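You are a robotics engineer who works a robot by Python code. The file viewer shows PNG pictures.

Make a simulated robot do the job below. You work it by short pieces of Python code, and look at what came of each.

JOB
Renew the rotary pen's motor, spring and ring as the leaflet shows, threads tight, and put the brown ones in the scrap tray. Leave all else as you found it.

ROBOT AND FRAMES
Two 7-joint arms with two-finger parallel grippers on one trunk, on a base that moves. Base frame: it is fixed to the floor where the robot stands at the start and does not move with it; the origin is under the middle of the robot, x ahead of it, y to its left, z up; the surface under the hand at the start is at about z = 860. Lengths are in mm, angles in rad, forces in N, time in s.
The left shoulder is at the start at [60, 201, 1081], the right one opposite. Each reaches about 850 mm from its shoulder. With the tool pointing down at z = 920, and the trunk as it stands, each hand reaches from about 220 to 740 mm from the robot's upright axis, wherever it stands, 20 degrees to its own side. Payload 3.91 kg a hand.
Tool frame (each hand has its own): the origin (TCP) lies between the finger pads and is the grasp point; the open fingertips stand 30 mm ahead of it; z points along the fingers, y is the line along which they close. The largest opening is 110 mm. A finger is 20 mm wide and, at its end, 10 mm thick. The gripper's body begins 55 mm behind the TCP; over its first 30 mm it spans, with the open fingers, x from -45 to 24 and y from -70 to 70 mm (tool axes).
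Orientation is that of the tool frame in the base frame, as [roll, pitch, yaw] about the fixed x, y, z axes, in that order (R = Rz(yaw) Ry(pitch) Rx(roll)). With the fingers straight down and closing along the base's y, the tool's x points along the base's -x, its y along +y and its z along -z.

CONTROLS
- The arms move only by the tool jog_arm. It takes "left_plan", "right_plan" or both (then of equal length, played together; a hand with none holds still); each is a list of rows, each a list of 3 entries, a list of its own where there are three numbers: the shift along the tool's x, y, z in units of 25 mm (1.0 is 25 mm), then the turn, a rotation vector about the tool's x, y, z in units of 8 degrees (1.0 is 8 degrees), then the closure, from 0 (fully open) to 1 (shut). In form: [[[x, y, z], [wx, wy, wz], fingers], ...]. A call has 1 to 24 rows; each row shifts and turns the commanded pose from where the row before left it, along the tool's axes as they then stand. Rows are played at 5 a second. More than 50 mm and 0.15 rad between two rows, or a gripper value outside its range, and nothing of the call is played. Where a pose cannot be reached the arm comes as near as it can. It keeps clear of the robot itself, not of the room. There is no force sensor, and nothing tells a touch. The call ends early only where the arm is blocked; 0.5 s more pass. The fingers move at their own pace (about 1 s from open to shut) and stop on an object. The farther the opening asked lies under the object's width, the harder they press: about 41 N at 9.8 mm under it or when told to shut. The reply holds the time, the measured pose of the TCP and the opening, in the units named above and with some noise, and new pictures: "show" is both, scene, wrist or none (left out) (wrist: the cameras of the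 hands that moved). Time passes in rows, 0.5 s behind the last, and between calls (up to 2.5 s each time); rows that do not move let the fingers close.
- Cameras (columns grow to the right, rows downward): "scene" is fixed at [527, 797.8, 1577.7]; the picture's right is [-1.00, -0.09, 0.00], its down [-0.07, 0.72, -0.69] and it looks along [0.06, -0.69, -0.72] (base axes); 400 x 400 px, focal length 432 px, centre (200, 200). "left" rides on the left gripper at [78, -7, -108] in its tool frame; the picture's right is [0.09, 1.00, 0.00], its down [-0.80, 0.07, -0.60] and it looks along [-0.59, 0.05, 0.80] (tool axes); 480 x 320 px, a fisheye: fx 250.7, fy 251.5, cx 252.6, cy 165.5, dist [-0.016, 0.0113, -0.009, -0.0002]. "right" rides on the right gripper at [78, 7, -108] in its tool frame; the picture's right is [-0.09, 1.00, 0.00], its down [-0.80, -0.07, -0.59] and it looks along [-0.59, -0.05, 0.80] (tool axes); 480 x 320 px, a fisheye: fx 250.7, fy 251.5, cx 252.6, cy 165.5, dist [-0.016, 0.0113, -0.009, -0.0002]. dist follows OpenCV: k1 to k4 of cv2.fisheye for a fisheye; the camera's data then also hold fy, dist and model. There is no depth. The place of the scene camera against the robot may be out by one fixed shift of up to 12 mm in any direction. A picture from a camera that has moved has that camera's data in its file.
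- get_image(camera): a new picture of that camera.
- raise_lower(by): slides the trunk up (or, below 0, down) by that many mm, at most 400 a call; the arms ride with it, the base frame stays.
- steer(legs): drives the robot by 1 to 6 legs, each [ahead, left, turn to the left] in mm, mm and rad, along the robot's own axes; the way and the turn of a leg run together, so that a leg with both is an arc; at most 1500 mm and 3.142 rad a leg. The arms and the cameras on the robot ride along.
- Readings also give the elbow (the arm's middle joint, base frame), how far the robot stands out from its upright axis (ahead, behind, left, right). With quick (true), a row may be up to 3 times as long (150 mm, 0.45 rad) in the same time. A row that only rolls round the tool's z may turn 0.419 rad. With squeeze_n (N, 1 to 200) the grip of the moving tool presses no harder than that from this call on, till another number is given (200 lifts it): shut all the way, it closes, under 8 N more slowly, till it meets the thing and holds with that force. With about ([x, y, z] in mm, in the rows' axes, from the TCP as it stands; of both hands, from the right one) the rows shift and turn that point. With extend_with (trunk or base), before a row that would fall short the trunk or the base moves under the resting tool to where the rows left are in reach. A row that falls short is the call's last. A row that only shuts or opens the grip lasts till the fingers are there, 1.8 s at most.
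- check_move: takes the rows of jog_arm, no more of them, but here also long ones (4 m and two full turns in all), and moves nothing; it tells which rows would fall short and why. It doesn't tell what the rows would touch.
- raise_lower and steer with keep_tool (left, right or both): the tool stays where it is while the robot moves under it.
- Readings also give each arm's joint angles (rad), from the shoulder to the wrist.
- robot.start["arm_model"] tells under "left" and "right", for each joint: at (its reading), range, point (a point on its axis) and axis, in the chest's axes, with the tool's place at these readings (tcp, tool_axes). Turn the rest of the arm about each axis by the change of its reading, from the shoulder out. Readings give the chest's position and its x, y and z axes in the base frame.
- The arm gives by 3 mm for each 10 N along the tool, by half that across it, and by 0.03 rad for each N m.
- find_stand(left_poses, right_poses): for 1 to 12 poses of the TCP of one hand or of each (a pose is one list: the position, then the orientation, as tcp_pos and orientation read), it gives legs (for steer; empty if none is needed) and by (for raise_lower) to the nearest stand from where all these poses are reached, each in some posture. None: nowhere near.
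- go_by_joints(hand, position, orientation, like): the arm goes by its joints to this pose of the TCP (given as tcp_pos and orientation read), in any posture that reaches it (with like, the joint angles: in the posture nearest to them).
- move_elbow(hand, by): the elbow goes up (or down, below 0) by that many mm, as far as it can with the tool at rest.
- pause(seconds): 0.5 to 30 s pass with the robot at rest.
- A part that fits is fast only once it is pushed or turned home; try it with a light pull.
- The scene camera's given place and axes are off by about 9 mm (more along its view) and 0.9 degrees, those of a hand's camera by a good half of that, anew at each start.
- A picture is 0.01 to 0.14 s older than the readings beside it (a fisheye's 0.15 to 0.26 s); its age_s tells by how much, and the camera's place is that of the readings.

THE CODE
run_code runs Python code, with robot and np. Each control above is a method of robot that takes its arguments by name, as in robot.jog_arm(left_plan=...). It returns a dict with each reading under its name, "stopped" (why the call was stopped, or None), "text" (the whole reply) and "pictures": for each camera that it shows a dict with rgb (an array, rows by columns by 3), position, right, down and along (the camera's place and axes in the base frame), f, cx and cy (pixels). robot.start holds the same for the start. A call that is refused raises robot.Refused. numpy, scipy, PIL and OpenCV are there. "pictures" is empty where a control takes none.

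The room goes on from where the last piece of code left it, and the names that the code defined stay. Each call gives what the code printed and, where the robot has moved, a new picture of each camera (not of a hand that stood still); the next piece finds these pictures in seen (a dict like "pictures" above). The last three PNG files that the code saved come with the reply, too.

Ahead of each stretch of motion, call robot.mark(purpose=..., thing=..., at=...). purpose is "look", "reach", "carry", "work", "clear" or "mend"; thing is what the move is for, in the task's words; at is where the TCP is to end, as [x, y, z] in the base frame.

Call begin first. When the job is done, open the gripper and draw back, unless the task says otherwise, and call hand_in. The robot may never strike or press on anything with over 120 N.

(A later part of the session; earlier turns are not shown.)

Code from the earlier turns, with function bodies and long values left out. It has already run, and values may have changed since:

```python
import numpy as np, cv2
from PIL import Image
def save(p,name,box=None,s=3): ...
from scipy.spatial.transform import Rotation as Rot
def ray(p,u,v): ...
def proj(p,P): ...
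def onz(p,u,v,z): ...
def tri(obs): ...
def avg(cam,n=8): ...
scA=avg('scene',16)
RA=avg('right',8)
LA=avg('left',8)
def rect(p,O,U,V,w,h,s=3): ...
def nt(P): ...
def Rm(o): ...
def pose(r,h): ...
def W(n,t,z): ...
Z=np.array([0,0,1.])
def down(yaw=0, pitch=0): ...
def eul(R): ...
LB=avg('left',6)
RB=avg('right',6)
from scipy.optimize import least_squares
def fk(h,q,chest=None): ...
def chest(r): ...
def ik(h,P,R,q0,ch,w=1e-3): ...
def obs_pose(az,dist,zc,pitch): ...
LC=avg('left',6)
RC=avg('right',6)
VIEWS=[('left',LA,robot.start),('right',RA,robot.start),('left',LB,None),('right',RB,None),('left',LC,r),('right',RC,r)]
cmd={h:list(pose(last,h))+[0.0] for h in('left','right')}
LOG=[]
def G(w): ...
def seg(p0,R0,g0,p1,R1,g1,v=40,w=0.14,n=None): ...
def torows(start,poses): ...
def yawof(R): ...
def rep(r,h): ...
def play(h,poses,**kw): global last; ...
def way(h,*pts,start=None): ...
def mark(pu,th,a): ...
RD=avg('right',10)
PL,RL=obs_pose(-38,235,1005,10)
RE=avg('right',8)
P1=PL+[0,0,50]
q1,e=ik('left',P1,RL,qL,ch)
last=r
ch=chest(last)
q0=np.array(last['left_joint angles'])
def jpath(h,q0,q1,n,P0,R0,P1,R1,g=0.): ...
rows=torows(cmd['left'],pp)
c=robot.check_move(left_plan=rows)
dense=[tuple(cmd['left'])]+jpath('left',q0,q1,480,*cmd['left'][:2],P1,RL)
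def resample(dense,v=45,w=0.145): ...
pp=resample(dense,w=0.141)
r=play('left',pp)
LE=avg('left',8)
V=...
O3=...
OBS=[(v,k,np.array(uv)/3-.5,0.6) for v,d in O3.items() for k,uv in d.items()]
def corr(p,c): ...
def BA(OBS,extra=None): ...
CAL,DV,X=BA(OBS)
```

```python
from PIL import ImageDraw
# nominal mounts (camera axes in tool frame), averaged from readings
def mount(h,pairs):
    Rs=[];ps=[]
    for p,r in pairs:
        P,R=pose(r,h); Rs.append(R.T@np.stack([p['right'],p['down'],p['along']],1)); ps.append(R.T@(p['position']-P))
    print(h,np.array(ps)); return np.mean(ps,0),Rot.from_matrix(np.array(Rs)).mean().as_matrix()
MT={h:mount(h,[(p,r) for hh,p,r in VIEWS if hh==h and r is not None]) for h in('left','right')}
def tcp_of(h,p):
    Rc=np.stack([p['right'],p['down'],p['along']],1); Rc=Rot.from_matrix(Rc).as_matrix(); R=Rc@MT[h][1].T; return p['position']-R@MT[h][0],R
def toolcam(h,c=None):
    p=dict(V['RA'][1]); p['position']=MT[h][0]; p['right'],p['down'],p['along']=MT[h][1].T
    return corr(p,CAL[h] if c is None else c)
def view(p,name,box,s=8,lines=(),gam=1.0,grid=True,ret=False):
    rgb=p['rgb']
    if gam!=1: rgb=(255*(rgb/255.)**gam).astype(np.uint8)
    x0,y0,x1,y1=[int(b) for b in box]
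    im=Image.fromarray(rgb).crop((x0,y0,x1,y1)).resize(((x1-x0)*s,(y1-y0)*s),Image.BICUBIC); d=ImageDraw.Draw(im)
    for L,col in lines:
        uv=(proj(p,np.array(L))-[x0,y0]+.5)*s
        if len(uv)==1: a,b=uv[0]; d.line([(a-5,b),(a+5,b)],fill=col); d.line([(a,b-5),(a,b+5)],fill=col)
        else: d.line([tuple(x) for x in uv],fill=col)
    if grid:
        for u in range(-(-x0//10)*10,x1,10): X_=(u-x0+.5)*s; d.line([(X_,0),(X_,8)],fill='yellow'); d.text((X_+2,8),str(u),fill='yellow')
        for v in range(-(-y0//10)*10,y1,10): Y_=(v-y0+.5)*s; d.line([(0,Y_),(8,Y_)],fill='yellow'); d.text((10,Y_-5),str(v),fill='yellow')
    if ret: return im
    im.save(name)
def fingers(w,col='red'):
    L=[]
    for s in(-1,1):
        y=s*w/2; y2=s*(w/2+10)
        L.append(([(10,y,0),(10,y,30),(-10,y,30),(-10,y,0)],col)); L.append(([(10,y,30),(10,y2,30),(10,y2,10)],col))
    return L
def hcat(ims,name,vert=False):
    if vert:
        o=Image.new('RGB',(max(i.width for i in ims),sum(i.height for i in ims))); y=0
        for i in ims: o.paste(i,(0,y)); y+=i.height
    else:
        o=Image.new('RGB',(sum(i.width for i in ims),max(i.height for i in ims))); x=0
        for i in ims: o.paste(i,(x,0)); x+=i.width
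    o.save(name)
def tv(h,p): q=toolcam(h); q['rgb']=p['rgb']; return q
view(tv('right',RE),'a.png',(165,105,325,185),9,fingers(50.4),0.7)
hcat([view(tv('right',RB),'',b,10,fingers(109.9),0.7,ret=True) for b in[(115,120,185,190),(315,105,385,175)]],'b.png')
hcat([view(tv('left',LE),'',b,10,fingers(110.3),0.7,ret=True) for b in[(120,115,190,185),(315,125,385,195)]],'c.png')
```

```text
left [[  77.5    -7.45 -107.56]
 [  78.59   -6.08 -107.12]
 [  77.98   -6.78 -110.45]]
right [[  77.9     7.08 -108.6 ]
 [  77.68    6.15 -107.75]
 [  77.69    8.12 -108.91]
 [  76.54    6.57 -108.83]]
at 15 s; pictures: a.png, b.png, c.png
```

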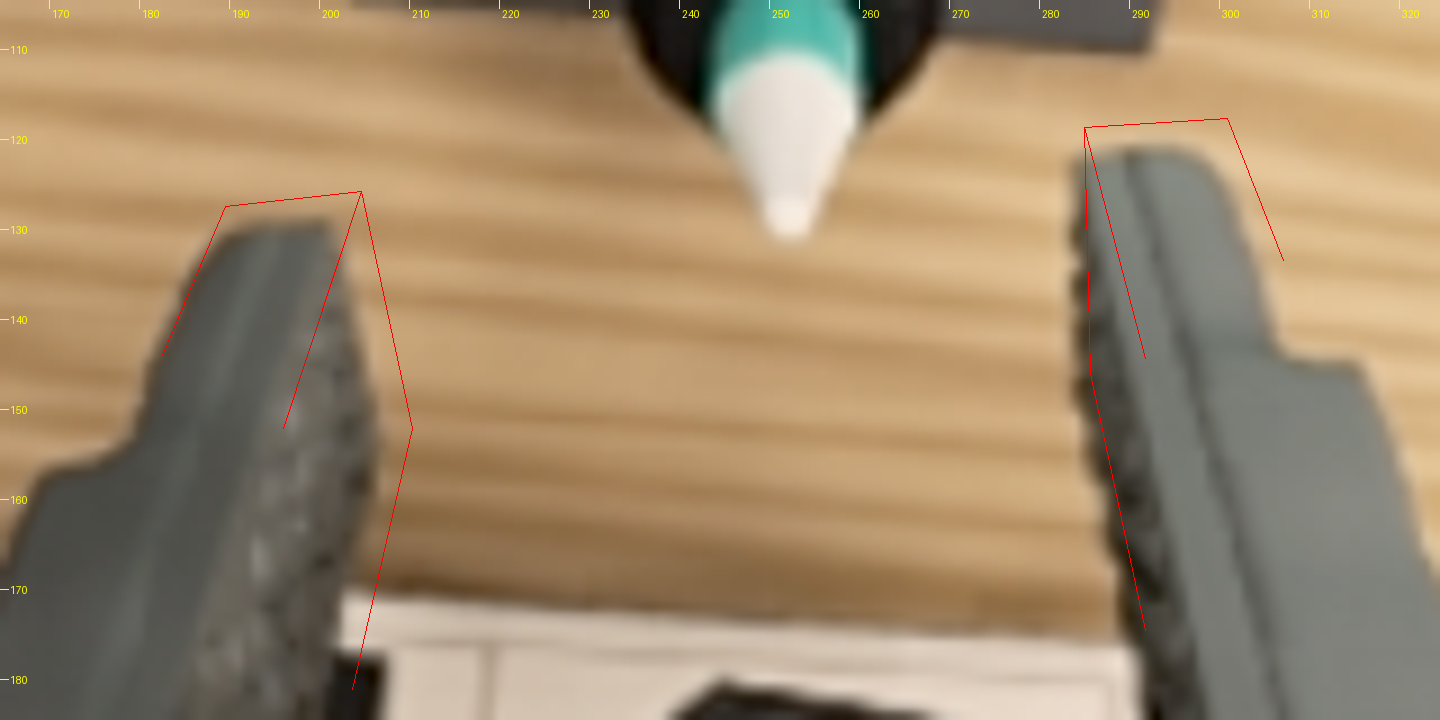

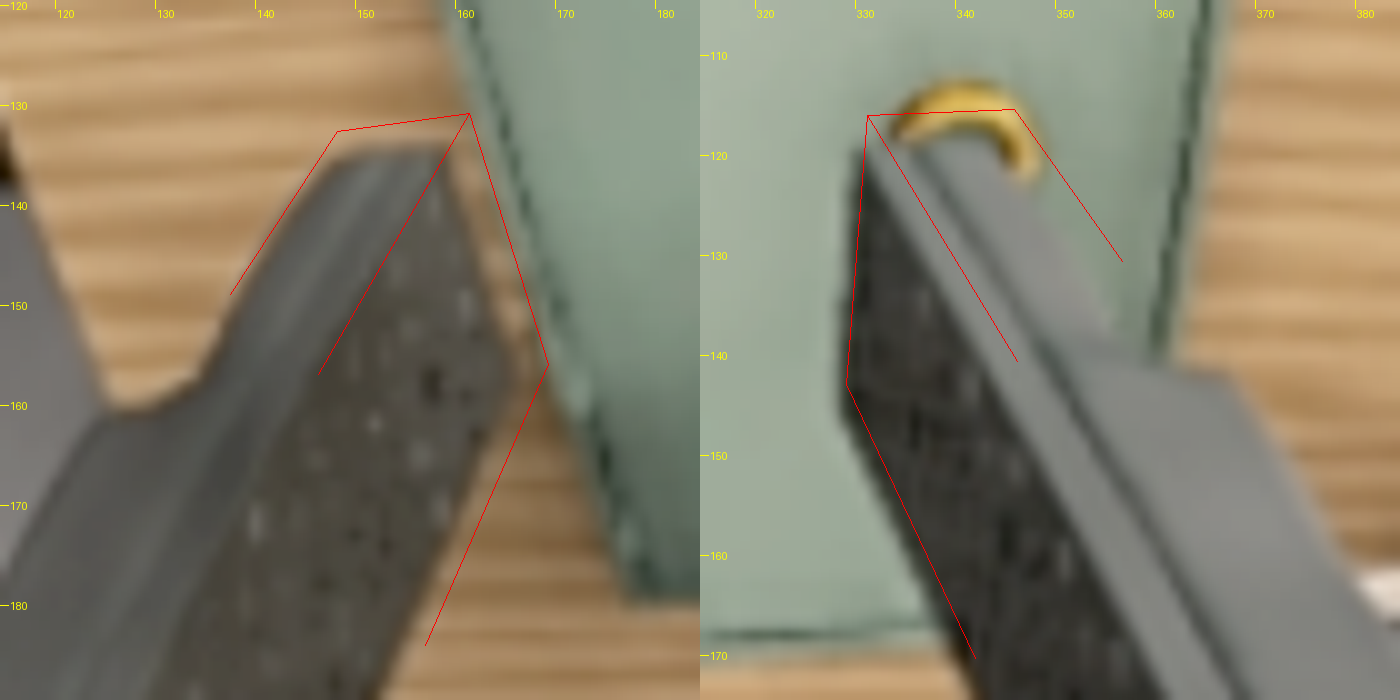

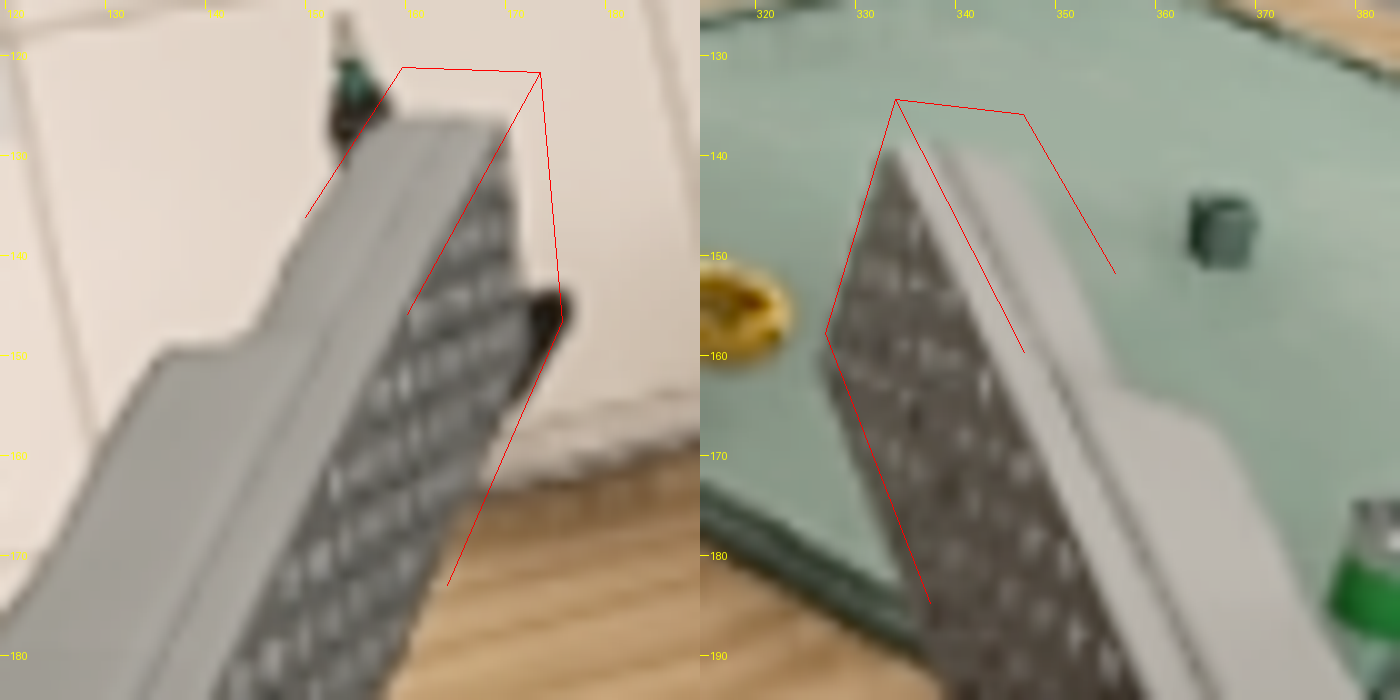

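```python
np.set_printoptions(precision=2,suppress=True,linewidth=170)
def show(p): print(p['position'],np.array2string(p['along'],precision=4),np.array2string(p['right'],precision=4))
print(seen.keys())
show(RE); show(robot.get_image(camera='right')['pictures']['right'])
show(LE); show(robot.get_image(camera='left')['pictures']['left'])
if 'left' in seen: show(seen['left'])
print(cmd['right'][0]+cmd['right'][1]@[78,7,-108], cmd['left'][0]+cmd['left'][1]@[78,-7,-108])
print(last['text'])
```

```text
dict_keys(['scene', 'right', 'left'])
[ 546.5  164.6 1204.6] [ 0.5942 -0.0501 -0.8027] [ 0.0832  0.9965 -0.0006]
[ 546.7  164.5 1204.5] [ 0.5945 -0.0506 -0.8025] [ 0.0838  0.9964 -0.0008]
[ 471.4  337.4 1054.2] [ 0.5603 -0.6991 -0.4441] [-0.7474 -0.6579  0.0926]
[ 471.4  337.4 1054.2] [ 0.5603 -0.6991 -0.4441] [-0.7474 -0.6579  0.0926]
[ 471.4  337.4 1054.2] [ 0.5603 -0.6991 -0.4441] [-0.7474 -0.6579  0.0926]
[ 547.58  164.16 1203.  ] [ 472.73  336.13 1055.  ]
time: 14.9
left_tcp_pos: [548.1, 242.0, 996.4]
left_orientation: [0.027, -1.398, 2.279]
left_grip_width: 110.3
left_joint angles: [0.468, 1.201, 0.536, 2.368, 2.367, 1.389, -0.873]
left_elbow: [523.9, 618.3, 1146.1]
right_tcp_pos: [623.6, 158.3, 1095.9]
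right_orientation: [-3.141, 0.005, -3.138]
right_grip_width: 50.4
right_joint angles: [-0.536, 0.663, -0.173, 1.269, -0.223, 1.354, 0.284]
right_elbow: [329.3, 74.7, 1367.5]
left joints allow a turn about the tool's z of: [2.967, -5.061]
trunk travel left (down, up): [-525.0, 65.0]
robot x, y, heading: [122.6, 300.2, -0.168]
stands out: [566.0, 287.0, 455.0, 296.0]
chest position: [127.8, 301.9, 1079.7]
chest axes: [[0.9863, -0.1649, -0.0021], [0.1649, 0.9863, -0.0004], [0.0022, 0.0001, 1.0]]
at 15 s; pictures: none, as the robot has not moved
```

```python
MT['right']=(np.array([77.8,7.0,-108.2]),MT['right'][1]); MT['left']=(np.array([77.8,-7.0,-108.2]),MT['left'][1])
FO=dict(right=[((10,-1,50.4),(201.0,128.8),.5),((-10,-1,50.4),(206.3,152),1.2),((10,1,50.4),(283.6,122.0),.5),((10,-1,109.9),(158.9,134.2),.5),((-10,-1,109.9),(166.0,158.5),.8),((10,1,109.9),(329.8,119.3),.5),((-10,1,109.9),(328.4,145.5),.8)],
 left=[((10,-1,110.3),(169.8,126.9),.6),((10,1,110.3),(333.4,139.1),.6),((-10,1,110.3),(326.2,160.8),.8)])
DW=1.2
def extra(c,d,X):
    res=[]
    for h in FO:
        p=toolcam(h,c[h])
        for (x,s,w),uv,sg in FO[h]: res+=list((proj(p,(x,s*(w+DW)/2,30))-uv)/sg)
    for k in('m00','m01','m10'): res.append((X[k][2]-X['m11'][2])/0.7)
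    for k in('s00','s01','s10'): res.append((X[k][2]-X['s11'][2])/0.5)
    res.append((X['A'][2]-X['B'][2])/.7)
    return np.array(res)
CAL,DV,X=BA(OBS,extra)
for k,v in X.items(): print(k,nt(v))
for k,v in DV.items(): print(k,v)
print(extra(CAL,DV,X))
```

```text
cost 49.765272979210884 n 101
left [  0.52  -7.94 -12.32 -18.28   1.9    1.78] sd [0.55 0.71 0.88 3.2  2.02 2.48]
right [ 4.76 -2.89 -2.04 -3.19  4.81  4.69] sd [0.45 0.52 0.57 3.02 2.39 1.98]
scene [ -1.34   6.86 -13.01   6.87 -15.52 -15.7 ] sd [3.72 3.69 4.9  4.06 4.19 3.82]
A [785.63  91.74 856.56]
B [783.11 519.31 856.59]
C [ 934.02   96.36 1121.98]
big [ 616.84 -135.47  872.32]
m00 [ 448.44 -352.8   866.57]
m01 [447.27  85.23 866.21]
m10 [ 787.   -355.68  866.5 ]
m11 [787.74  84.75 866.41]
p1 [ 507.31 -135.48  869.03]
p2 [ 507.38 -214.85  869.89]
ring [657.8   24.09 869.63]
s00 [542.03 199.97 867.64]
s01 [541.19 329.92 867.8 ]
s10 [652.12 199.57 867.69]
s11 [652.02 330.47 867.75]
spring [582.21  24.62 871.85]
tip [ 597.7   265.99 1036.17]
LA [-0.18  0.48  0.12 -1.98  0.3  -0.49]
LB [-0.18 -0.28 -0.06  1.71 -0.22 -1.86]
LE [-0.11  0.44 -0.29 -1.59 -0.93  1.8 ]
RA [-0.15  0.19  0.14 -0.37 -0.95  1.48]
RB [ 0.27 -0.11 -0.24  1.09  1.85  0.8 ]
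RC [ 0.78  0.2  -0.35 -1.36  1.41 -0.45]
RD [-0.19  0.03 -0.12  0.16 -0.92 -0.5 ]
RE [-1.2  -0.13  0.4  -0.09 -1.13 -0.42]
SC [-0.01  0.03 -0.03  0.1  -0.17 -0.18]
[ 0.79  0.36  0.78  2.54 -0.25 -0.46 -0.52 -0.44  0.78  0.24  0.05 -0.46 -0.85  0.35  1.08 -1.07 -0.19 -0.51 -0.02  1.38  0.22 -0.3   0.12 -0.22  0.1  -0.12 -0.03]
at 15 s; pictures: none, as the robot has not moved
```

```python
PEN=np.array([597.2,265.3])
def C(h,p): return corr(p,CAL[h])
PL,RL=obs_pose(-38,212,1021,6); print(nt(PL))
mark('reach','rotary pen',nt(PL))
r=play('left',way('left',dict(p=nt(PL),R=RL,v=20)),show='wrist')
print(nt(np.array(r['left_elbow'])))
show(r['pictures']['left'])
LF=avg('left',10); show(LF); V['LF']=('left',LF)
def side(p,ax,z0,z1,hw=30,s=8,gam=0.7,marks=(),ret=False,name='a.png'):
    A=W(ax[0],ax[1],0); d=A-p['position']; d[2]=0; d/=np.linalg.norm(d); U=np.cross(d,Z)
    a,b=np.meshgrid((np.arange(2*hw*s)+.5)/s-hw,z1-(np.arange((z1-z0)*s)+.5)/s)
    uv=proj(p,A+a[...,None]*U+b[...,None]*Z).astype(np.float32)
    im=cv2.remap(p['rgb'],uv[...,0],uv[...,1],cv2.INTER_CUBIC); im=Image.fromarray((255*(im/255.)**gam).astype(np.uint8)); dr=ImageDraw.Draw(im)
    for z in range(-(-z0//5)*5,z1,5):
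        y=(z1-z)*s; dr.line([(0,y),(12 if z%10==0 else 6,y)],fill='yellow'); dr.line([(hw*s-3,y),(hw*s+3,y)],fill='cyan'); dr.line([(hw*s,y-3),(hw*s,y+3)],fill='cyan')
        if z%10==0: dr.text((14,y-5),str(z),fill='yellow')
    for x in range(-(hw//5)*5,hw,5):
        dr.line([((x+hw)*s,0),((x+hw)*s,10)],fill='yellow'); dr.text(((x+hw)*s+2,10),str(x),fill='yellow')
    for L,col in marks:
        L=np.array(L,float); dd=L-p['position']; Q=p['position']+dd*(((A-p['position'])@d)/(dd@d))[:,None]
        dr.line([(((q-A)@U+hw)*s,(z1-q[2])*s) for q in Q],fill=col)
    if ret: return im
    im.save(name)
side(C('left',LF),PEN,860,1045,30,7)
```

```text
[521.19 324.66 954.72]
l t 15.9 at [522.44 324.05 956.  ] err [ 1.27 -0.6   1.28] rot(mrad) [-3.61  2.85  0.21] yaw -40.5 w 110.3 q [ 0.45  1.27  0.49  2.26  2.37  1.33 -0.84] 
[ 420.6   685.43 1131.3 ]
[ 495.   323.7 1021.9] [ 0.5373 -0.6755 -0.5049] [-0.744  -0.6616  0.0933]
[ 495.   323.7 1021.9] [ 0.5373 -0.6755 -0.5049] [-0.744  -0.6616  0.0933]
at 16 s; pictures: scene, left, a.png
```

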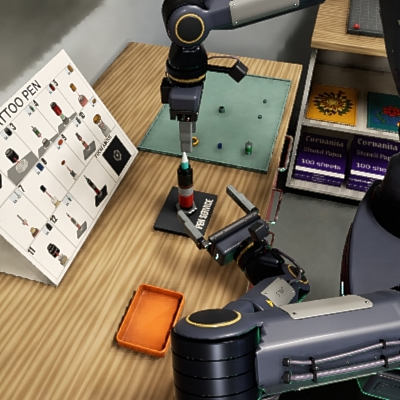

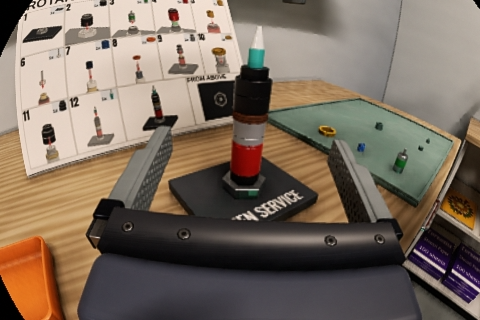

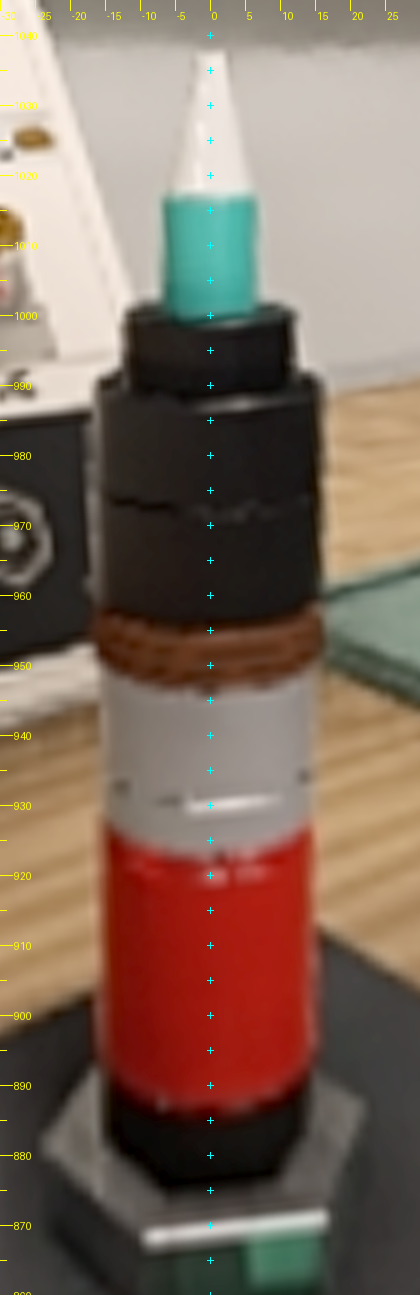

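```python
def crop_at(h,p,P,hw=14,s=12,gam=0.8):
    q=C(h,p); u,v=proj(q,W(*P)); return view(q,'',(u-hw,v-hw,u+hw,v+hw),s,(),gam,False,True)
PT=dict(big=(617,-135,872),p1=(507,-135,869),p2=(507,-215,869),motor=(507,24,880),spring=(582,24.5,872),ring=(658,24,869))
ims=[]
for h,p in[('right',RA),('right',RB),('right',RE),('left',LE),('left',LF)]:
    hcat([crop_at(h,p,P,12,10) for P in PT.values()],'t.png'); ims.append(Image.open('t.png').copy())
hcat(ims,'a.png',True)
```

```text
at 16 s; pictures: t.png, a.png
```

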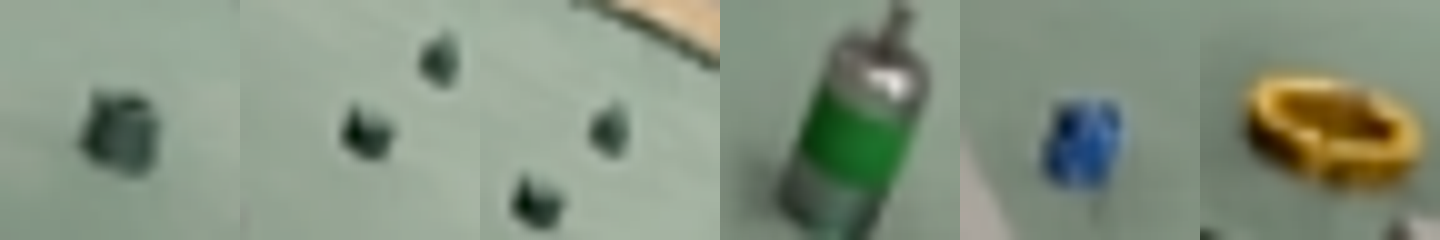

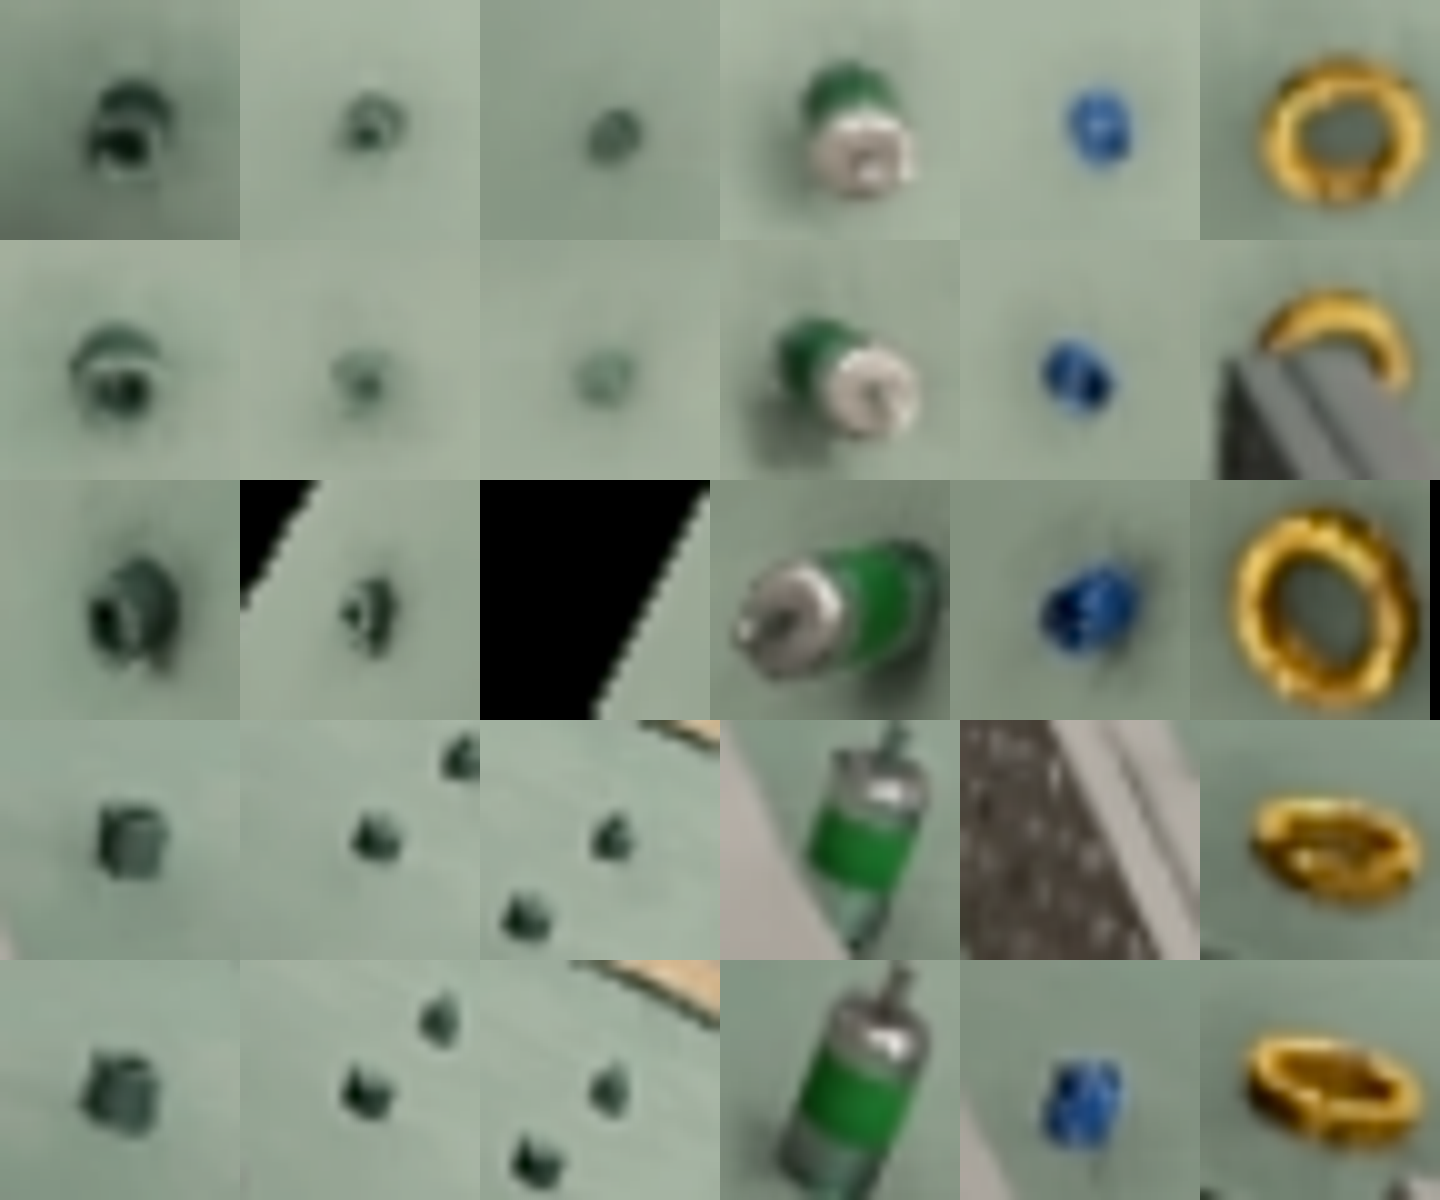

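```python
PAIRS={h:[(p,r) for hh,p,r in VIEWS if hh==h and r is not None and r is not VIEWS[-1][2]] for h in('left','right')}
def ntR(R,R0): return nt(Rot.from_matrix(R@R0.T).as_rotvec())*1000
def play(h,poses,**kw):
    global last
    for i in range(0,len(poses),24):
        ch=poses[i:i+24]
        r=robot.jog_arm(**{h+'_plan':torows(cmd[h],ch)},show='wrist',**kw); last=r
        cmd[h]=list(ch[-1]); LOG.append((h,ch[-1],r))
        p=r['pictures'][h]; PAIRS[h].append((p,r)); P,R=tcp_of(h,p)
        print(h[0],'t',r['time'],'at',nt(P),'err',nt(P-cmd[h][0]),'rot',np.round(ntR(R,cmd[h][1]),1),'yaw %.1f'%yawof(R),'w',r[h+'_grip_width'],'q7',r[h+'_joint angles'][6],'rd',nt(pose(r,h)[0]-P),r['stopped'] or '')
        if r['stopped']:
            print(r['text']); cmd[h]=[P,R,ch[-1][2]]; raise RuntimeError('stopped')
    return r
def pic(h): return robot.get_image(camera=h)['pictures'][h]
def act(h='right'): return tcp_of(h,pic(h))
def sync(h='right'):
    P,R=act(h); cmd[h][0]=P; cmd[h][1]=R
def snap(n=6):
    global PR,PLf
    PR=avg('right',n); PLf=avg('left',n); return PR,PLf
def circ(c,r,z,n=48): return [W(c[0]+r*np.cos(a),c[1]+r*np.sin(a),z) for a in np.linspace(0,2*np.pi,n+1)]
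def fing3(P,R,w,col='red'): return [([P+R@np.array(x) for x in L],col) for L,_ in fingers(w+DW)]
sync()
mark('reach','cartridge',(597.5,265.6,1033))
r=play('right',way('right',dict(p=(597.5,265.6,1058),R=down(10),g=G(32),v=15)))
snap(); V['RF']=('right',PR)
P,R=tcp_of('right',PR); w=r['right_grip_width']
a=view(C('right',PR),'',(200,70,300,190),8,fing3(P,R,w)+[(circ(PEN,6.75,1017),'red'),(circ(PEN,12,1001),'yellow'),(circ(PEN,16,991),'yellow'),([W(*PEN,1037.5)],'red')],0.7,ret=True)
b=side(C('left',PLf),PEN,950,1065,35,8,marks=fing3(P,R,w),ret=True)
hcat([a,b],'a.png')
```

```text
r t 17.1 at [ 597.27  265.82 1056.76] err [-0.21  0.22 -1.24] rot [-1.  -0.9  0.2] yaw 10.0 w 32.3 q7 0.286 rd [0.32 1.01 0.54]
at 17 s; pictures: scene, right, a.png
```

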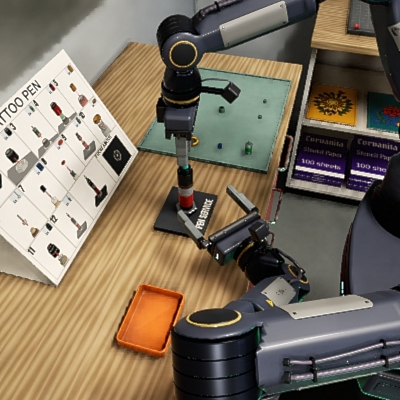

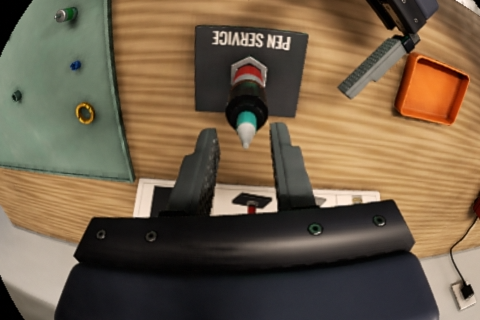

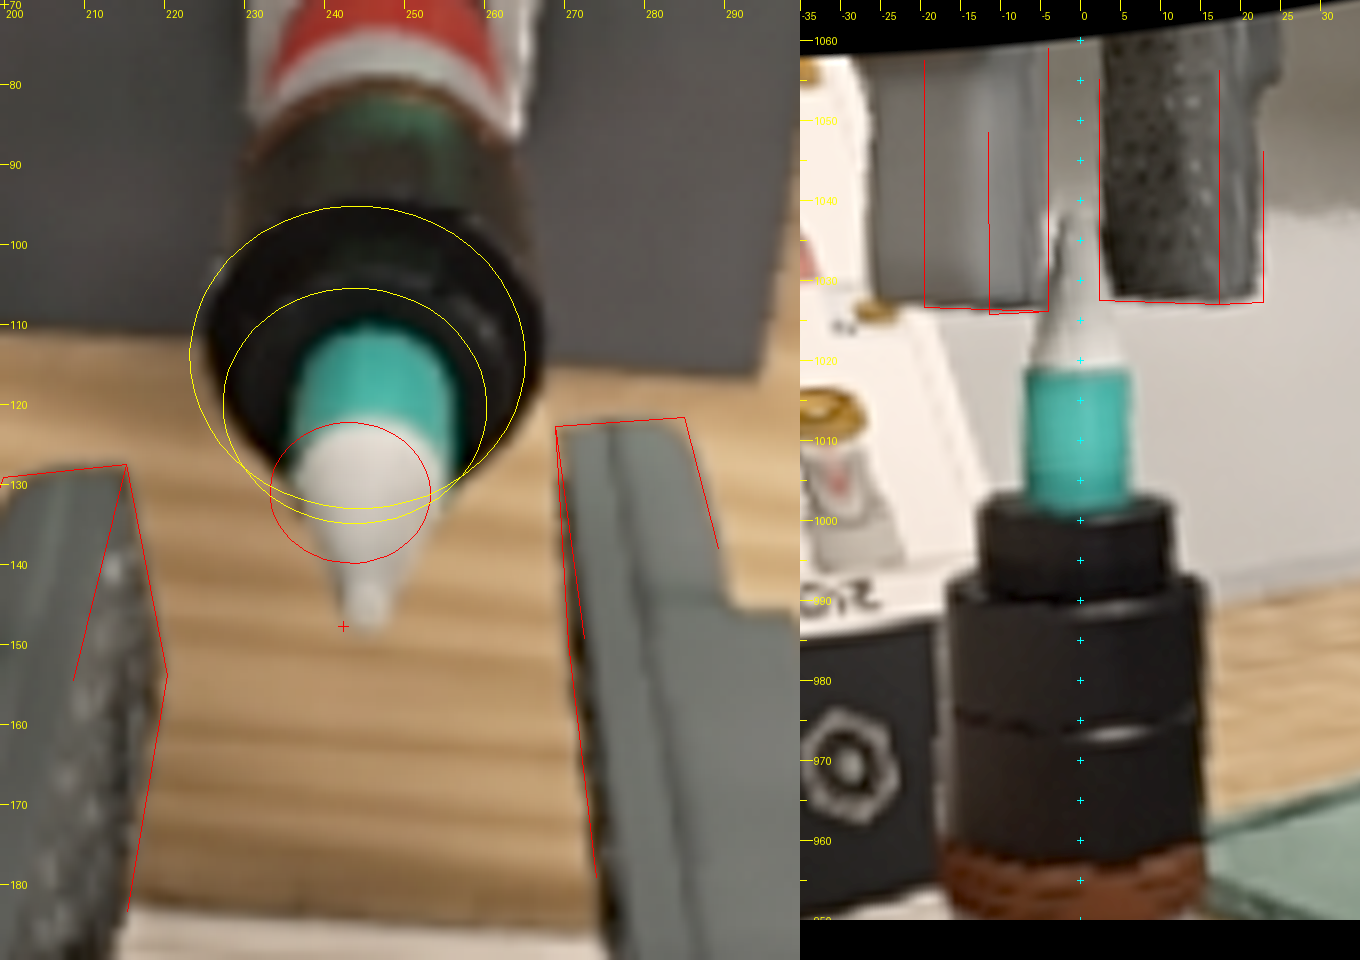

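```python
show(LF);show(PLf)
def shift(p,q,box):
    x0,y0,x1,y1=box
    a=cv2.cvtColor(p['rgb'],cv2.COLOR_RGB2GRAY).astype(np.float32)[y0:y1,x0:x1];b=cv2.cvtColor(q['rgb'],cv2.COLOR_RGB2GRAY).astype(np.float32)[y0:y1,x0:x1]
    M=np.eye(2,3,dtype=np.float32); cc,M=cv2.findTransformECC(a,b,M,cv2.MOTION_TRANSLATION,(3,100,1e-6),None,3); return M[:,2],cc
for b in[(40,20,150,120),(220,150,310,205),(380,110,440,180)]: print(shift(LF,PLf,b))
print(proj(C('left',LF),W(*PEN,950)),proj(C('left',PLf),W(*PEN,950)))
for h in PAIRS:
    for p,r in PAIRS[h]:
        P,R=pose(r,h); Pc,Rc=tcp_of(h,p); print(h,R.T@(Pc-P),Rot.from_matrix(R.T@Rc).as_rotvec()*1000)
```

```text
[ 495.   323.7 1021.9] [ 0.5373 -0.6755 -0.5049] [-0.744  -0.6616  0.0933]
[ 495.2  323.1 1021.2] [ 0.5385 -0.6746 -0.505 ] [-0.7436 -0.6623  0.0919]
(array([-0.87, -1.49], dtype=float32), 0.96780693819841)
(array([-0.03, -1.38], dtype=float32), 0.9863805957866753)
(array([ 0.55, -1.22], dtype=float32), 0.9728693317959487)
[249.61 119.84] [249.7  119.38]
left [-0.43 -0.37  0.54] [ 0.12 -1.27 -1.25]
left [0.86 0.88 1.13] [-0.4   0.69  1.06]
right [ 0.09 -0.06 -0.42] [ 1.89  0.02 -0.79]
right [-0.   -0.95  0.53] [0.24 1.04 0.91]
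right [-0.34  1.43 -0.86] [-2.81 -2.07 -0.1 ]
right [-1.15 -0.51 -0.56] [ 0.68  1.01 -0.03]
right [ 0.49 -0.94  0.54] [-1.42  0.29 -1.31]
at 17 s; pictures: none, as the robot has not moved
```

```python
def ease(poses,start,tail=(0.35,0.1)):
    # split the last row so that the hand slows into its place
    a=poses[-2] if len(poses)>1 else start; b=poses[-1]; rv=Rot.from_matrix(a[1].T@b[1]).as_rotvec(); out=list(poses[:-1])
    if np.linalg.norm(b[0]-a[0])<1.5 and np.linalg.norm(rv)<0.01: return list(poses)+[b]
    for s in(0.7,0.96,1.0): out.append((a[0]+(b[0]-a[0])*s,a[1]@Rot.from_rotvec(rv*s).as_matrix(),b[2]))
    return out
def go(*pts,h='right',**kw): return play(h,ease(way(h,*pts),cmd[h]),**kw)
def grip(g,h='right',**kw): return play(h,[(cmd[h][0],cmd[h][1],g)],**kw)
PEN=np.array([596.1,266.5])
sync()
mark('reach','cartridge',(*PEN,1034.7))
r=go(dict(p=(*PEN,1034.7),R=down(10),g=G(26),v=12))
snap(); V['RG']=('right',PR); V['LG']=('left',PLf)
def both(z0,z1,lines=(),box=(200,80,290,190),ax=None,hw=30,fing=True,name='a.png',gam=0.7):
    ax=PEN if ax is None else ax
    P,R=tcp_of('right',PR); F=fing3(P,R,last['right_grip_width']) if fing else []
    a=view(C('right',PR),'',box,8,F+list(lines),gam,ret=True)
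    b=side(C('left',PLf),ax,z0,z1,hw,max(5,min(12,int(900/(z1-z0)))),gam,marks=F,ret=True)
    hcat([a,b],name)
both(960,1050,[(circ(PEN,6.75,1018.7),'red'),(circ(PEN,12,1002.7),'yellow'),(circ(PEN,16,992.7),'yellow'),([W(*PEN,1039)],'red')])
```

```text
r t 18.8 at [ 596.66  266.98 1034.2 ] err [ 0.58  0.48 -0.5 ] rot [ 4.2  5.5 -1.5] yaw 9.9 w 25.5 q7 0.291 rd [-1.69  0.32 -0.4 ]
at 19 s; pictures: scene, right, a.png
```

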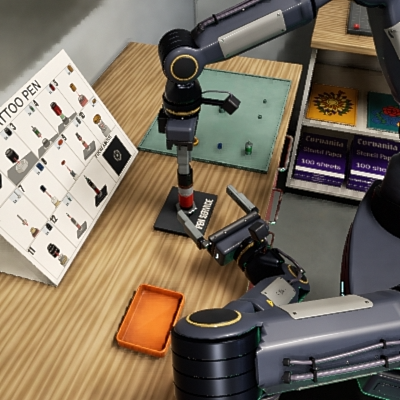

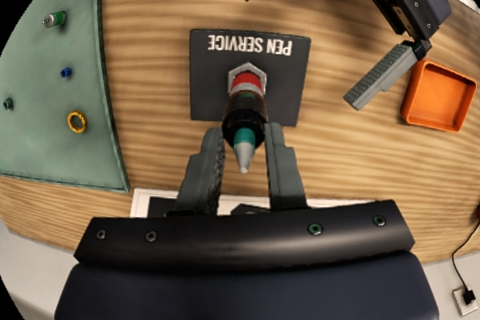

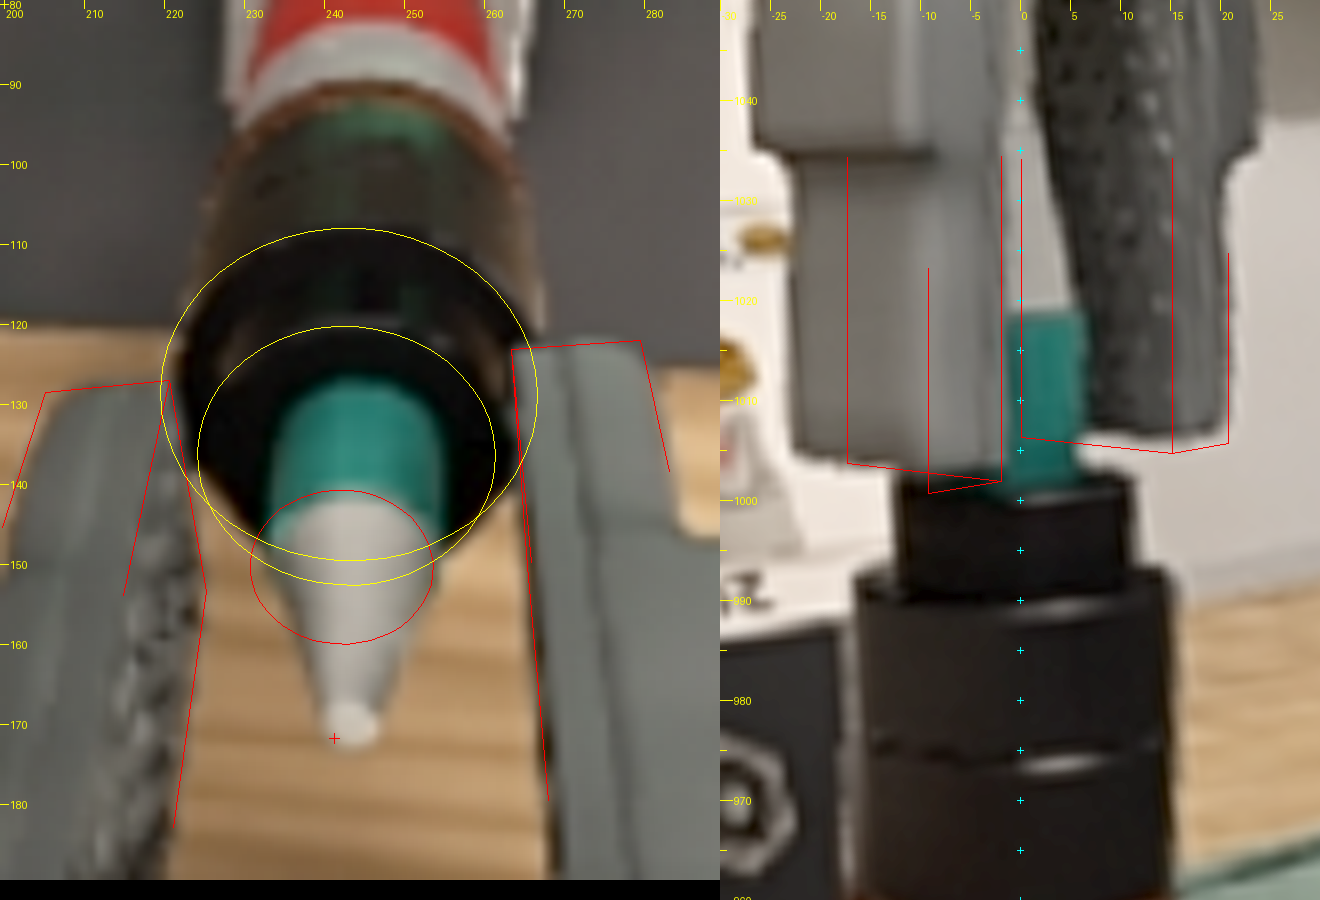

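```python
show(PLf); LREF=PLf
REC={}
def rec(k):
    snap(); REC[k]=dict(R=PR,L=PLf,cmd=[np.copy(x) for x in cmd['right']],w=last['right_grip_width'],q=last['right_joint angles']); return REC[k]
mark('work','cartridge',(*PEN,1039))
r=play('right',[(cmd['right'][0]+0.3*cmd['right'][1][:,1],cmd['right'][1],G(26))]+[(cmd['right'][0]+0.3*cmd['right'][1][:,1],cmd['right'][1],1.0)],squeeze_n=30)
rec('cart_grip'); show(PLf)
r=go(dict(d=(0,0,4.5),n=2))
snap(); show(PLf)
for b in[(40,20,150,120),(220,150,310,205)]: print(shift(LREF,PLf,b))
hcat([side(C('left',REC['cart_grip']['L']),PEN,870,1050,30,5,ret=True),side(C('left',PLf),PEN,870,1050,30,5,ret=True),view(REC['cart_grip']['R'],'',(205,90,285,190),6,ret=True),view(PR,'',(205,90,285,190),6,ret=True)],'a.png')
```

```text
[ 495.4  323.1 1021.1] [ 0.5384 -0.6746 -0.505 ] [-0.7435 -0.6623  0.0921]
r t 20.4 at [ 596.38  268.59 1036.02] err [0.35 1.8  1.32] rot [-0.1  4.9 -0.1] yaw 10.0 w 11.7 q7 0.291 rd [ 0.54  0.36 -0.22] 
[ 495.3  323.1 1021.1] [ 0.5384 -0.6746 -0.5051] [-0.7435 -0.6623  0.092 ]
r t 21.3 at [ 596.31  267.03 1037.98] err [ 0.28  0.24 -1.22] rot [ 0.5  8.  -2. ] yaw 9.9 w 11.7 q7 0.29 rd [0.25 1.05 0.42] 
[ 495.4  323.1 1021.2] [ 0.5384 -0.6746 -0.505 ] [-0.7435 -0.6623  0.0921]
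(array([0.04, 0.04], dtype=float32), 0.9990920295356996)
(array([0.02, 0.  ], dtype=float32), 0.9933817932329835)
at 21 s; pictures: scene, right, a.png
```

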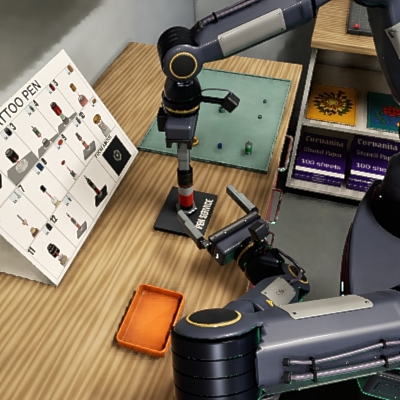

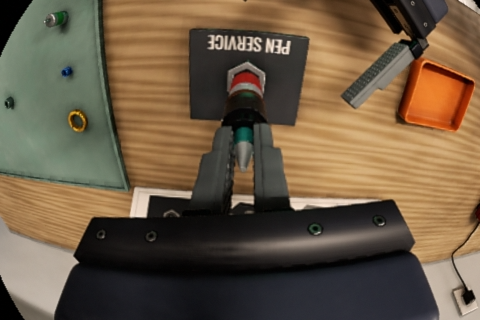

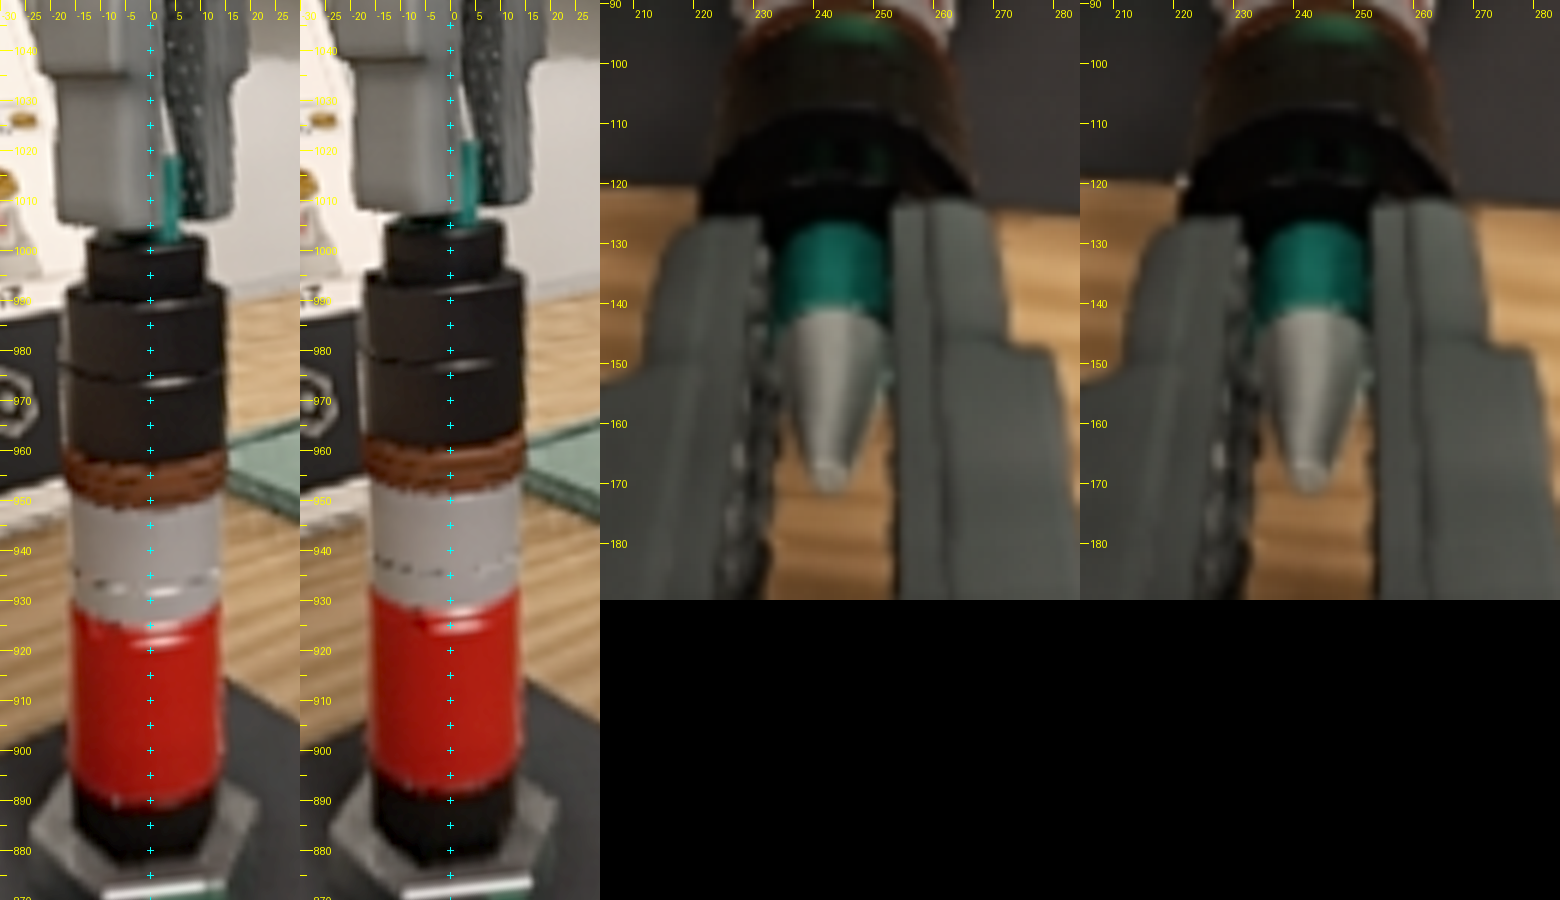

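```python
def cmpviews(p,q,pts,h='right',hw=16):
    for P in pts:
        a=proj(C(h,p),W(*P)); b=proj(C(h,q),W(*P)); u,v=np.round(a).astype(int)
        try: s,cc=shift(p,q,(max(u-hw,0),max(v-hw,0),u+hw,v+hw)); print(P,'pred',b-a,'seen',s,'%.3f'%cc)
        except Exception as e: print(P,'fail')
pts=[(555,235,868),(555,295,868),(658,24,869),(507,24,885),(570,480,870)]
cmpviews(V['RG'][1],REC['cart_grip']['R'],pts); print(); cmpviews(REC['cart_grip']['R'],PR,pts)
save(RD['rgb'][::-1,::-1],'a.png',(135,260,260,320),12)
save(LE,'b.png',(70,115,175,185),12)
```

```text
(555, 235, 868) pred [-0.58 -0.15] seen [-0.79 -0.05] 0.994
(555, 295, 868) pred [-0.94 -0.12] seen [-0.85 -0.09] 0.995
(658, 24, 869) pred [ 0.51 -1.03] seen [-0.24 -0.14] 0.953
(507, 24, 885) pred [ 0.93 -0.34] seen [-0.2   0.07] 0.988
(570, 480, 870) pred [-0.93 -0.03] seen [-0.44 -0.38] 0.958

(555, 235, 868) pred [1.47 0.37] seen [ 0.09 -0.32] 0.983
(555, 295, 868) pred [1.05 0.33] seen [-0.5  -0.47] 0.953
(658, 24, 869) pred [1.53 0.12] seen [ 0.83 -0.81] 0.962
(507, 24, 885) pred [1.77 0.28] seen [ 1.62 -0.23] 0.977
(570, 480, 870) pred [-0.1  -0.21] seen [-1.31 -0.91] 0.986
at 21 s; pictures: a.png, b.png
```

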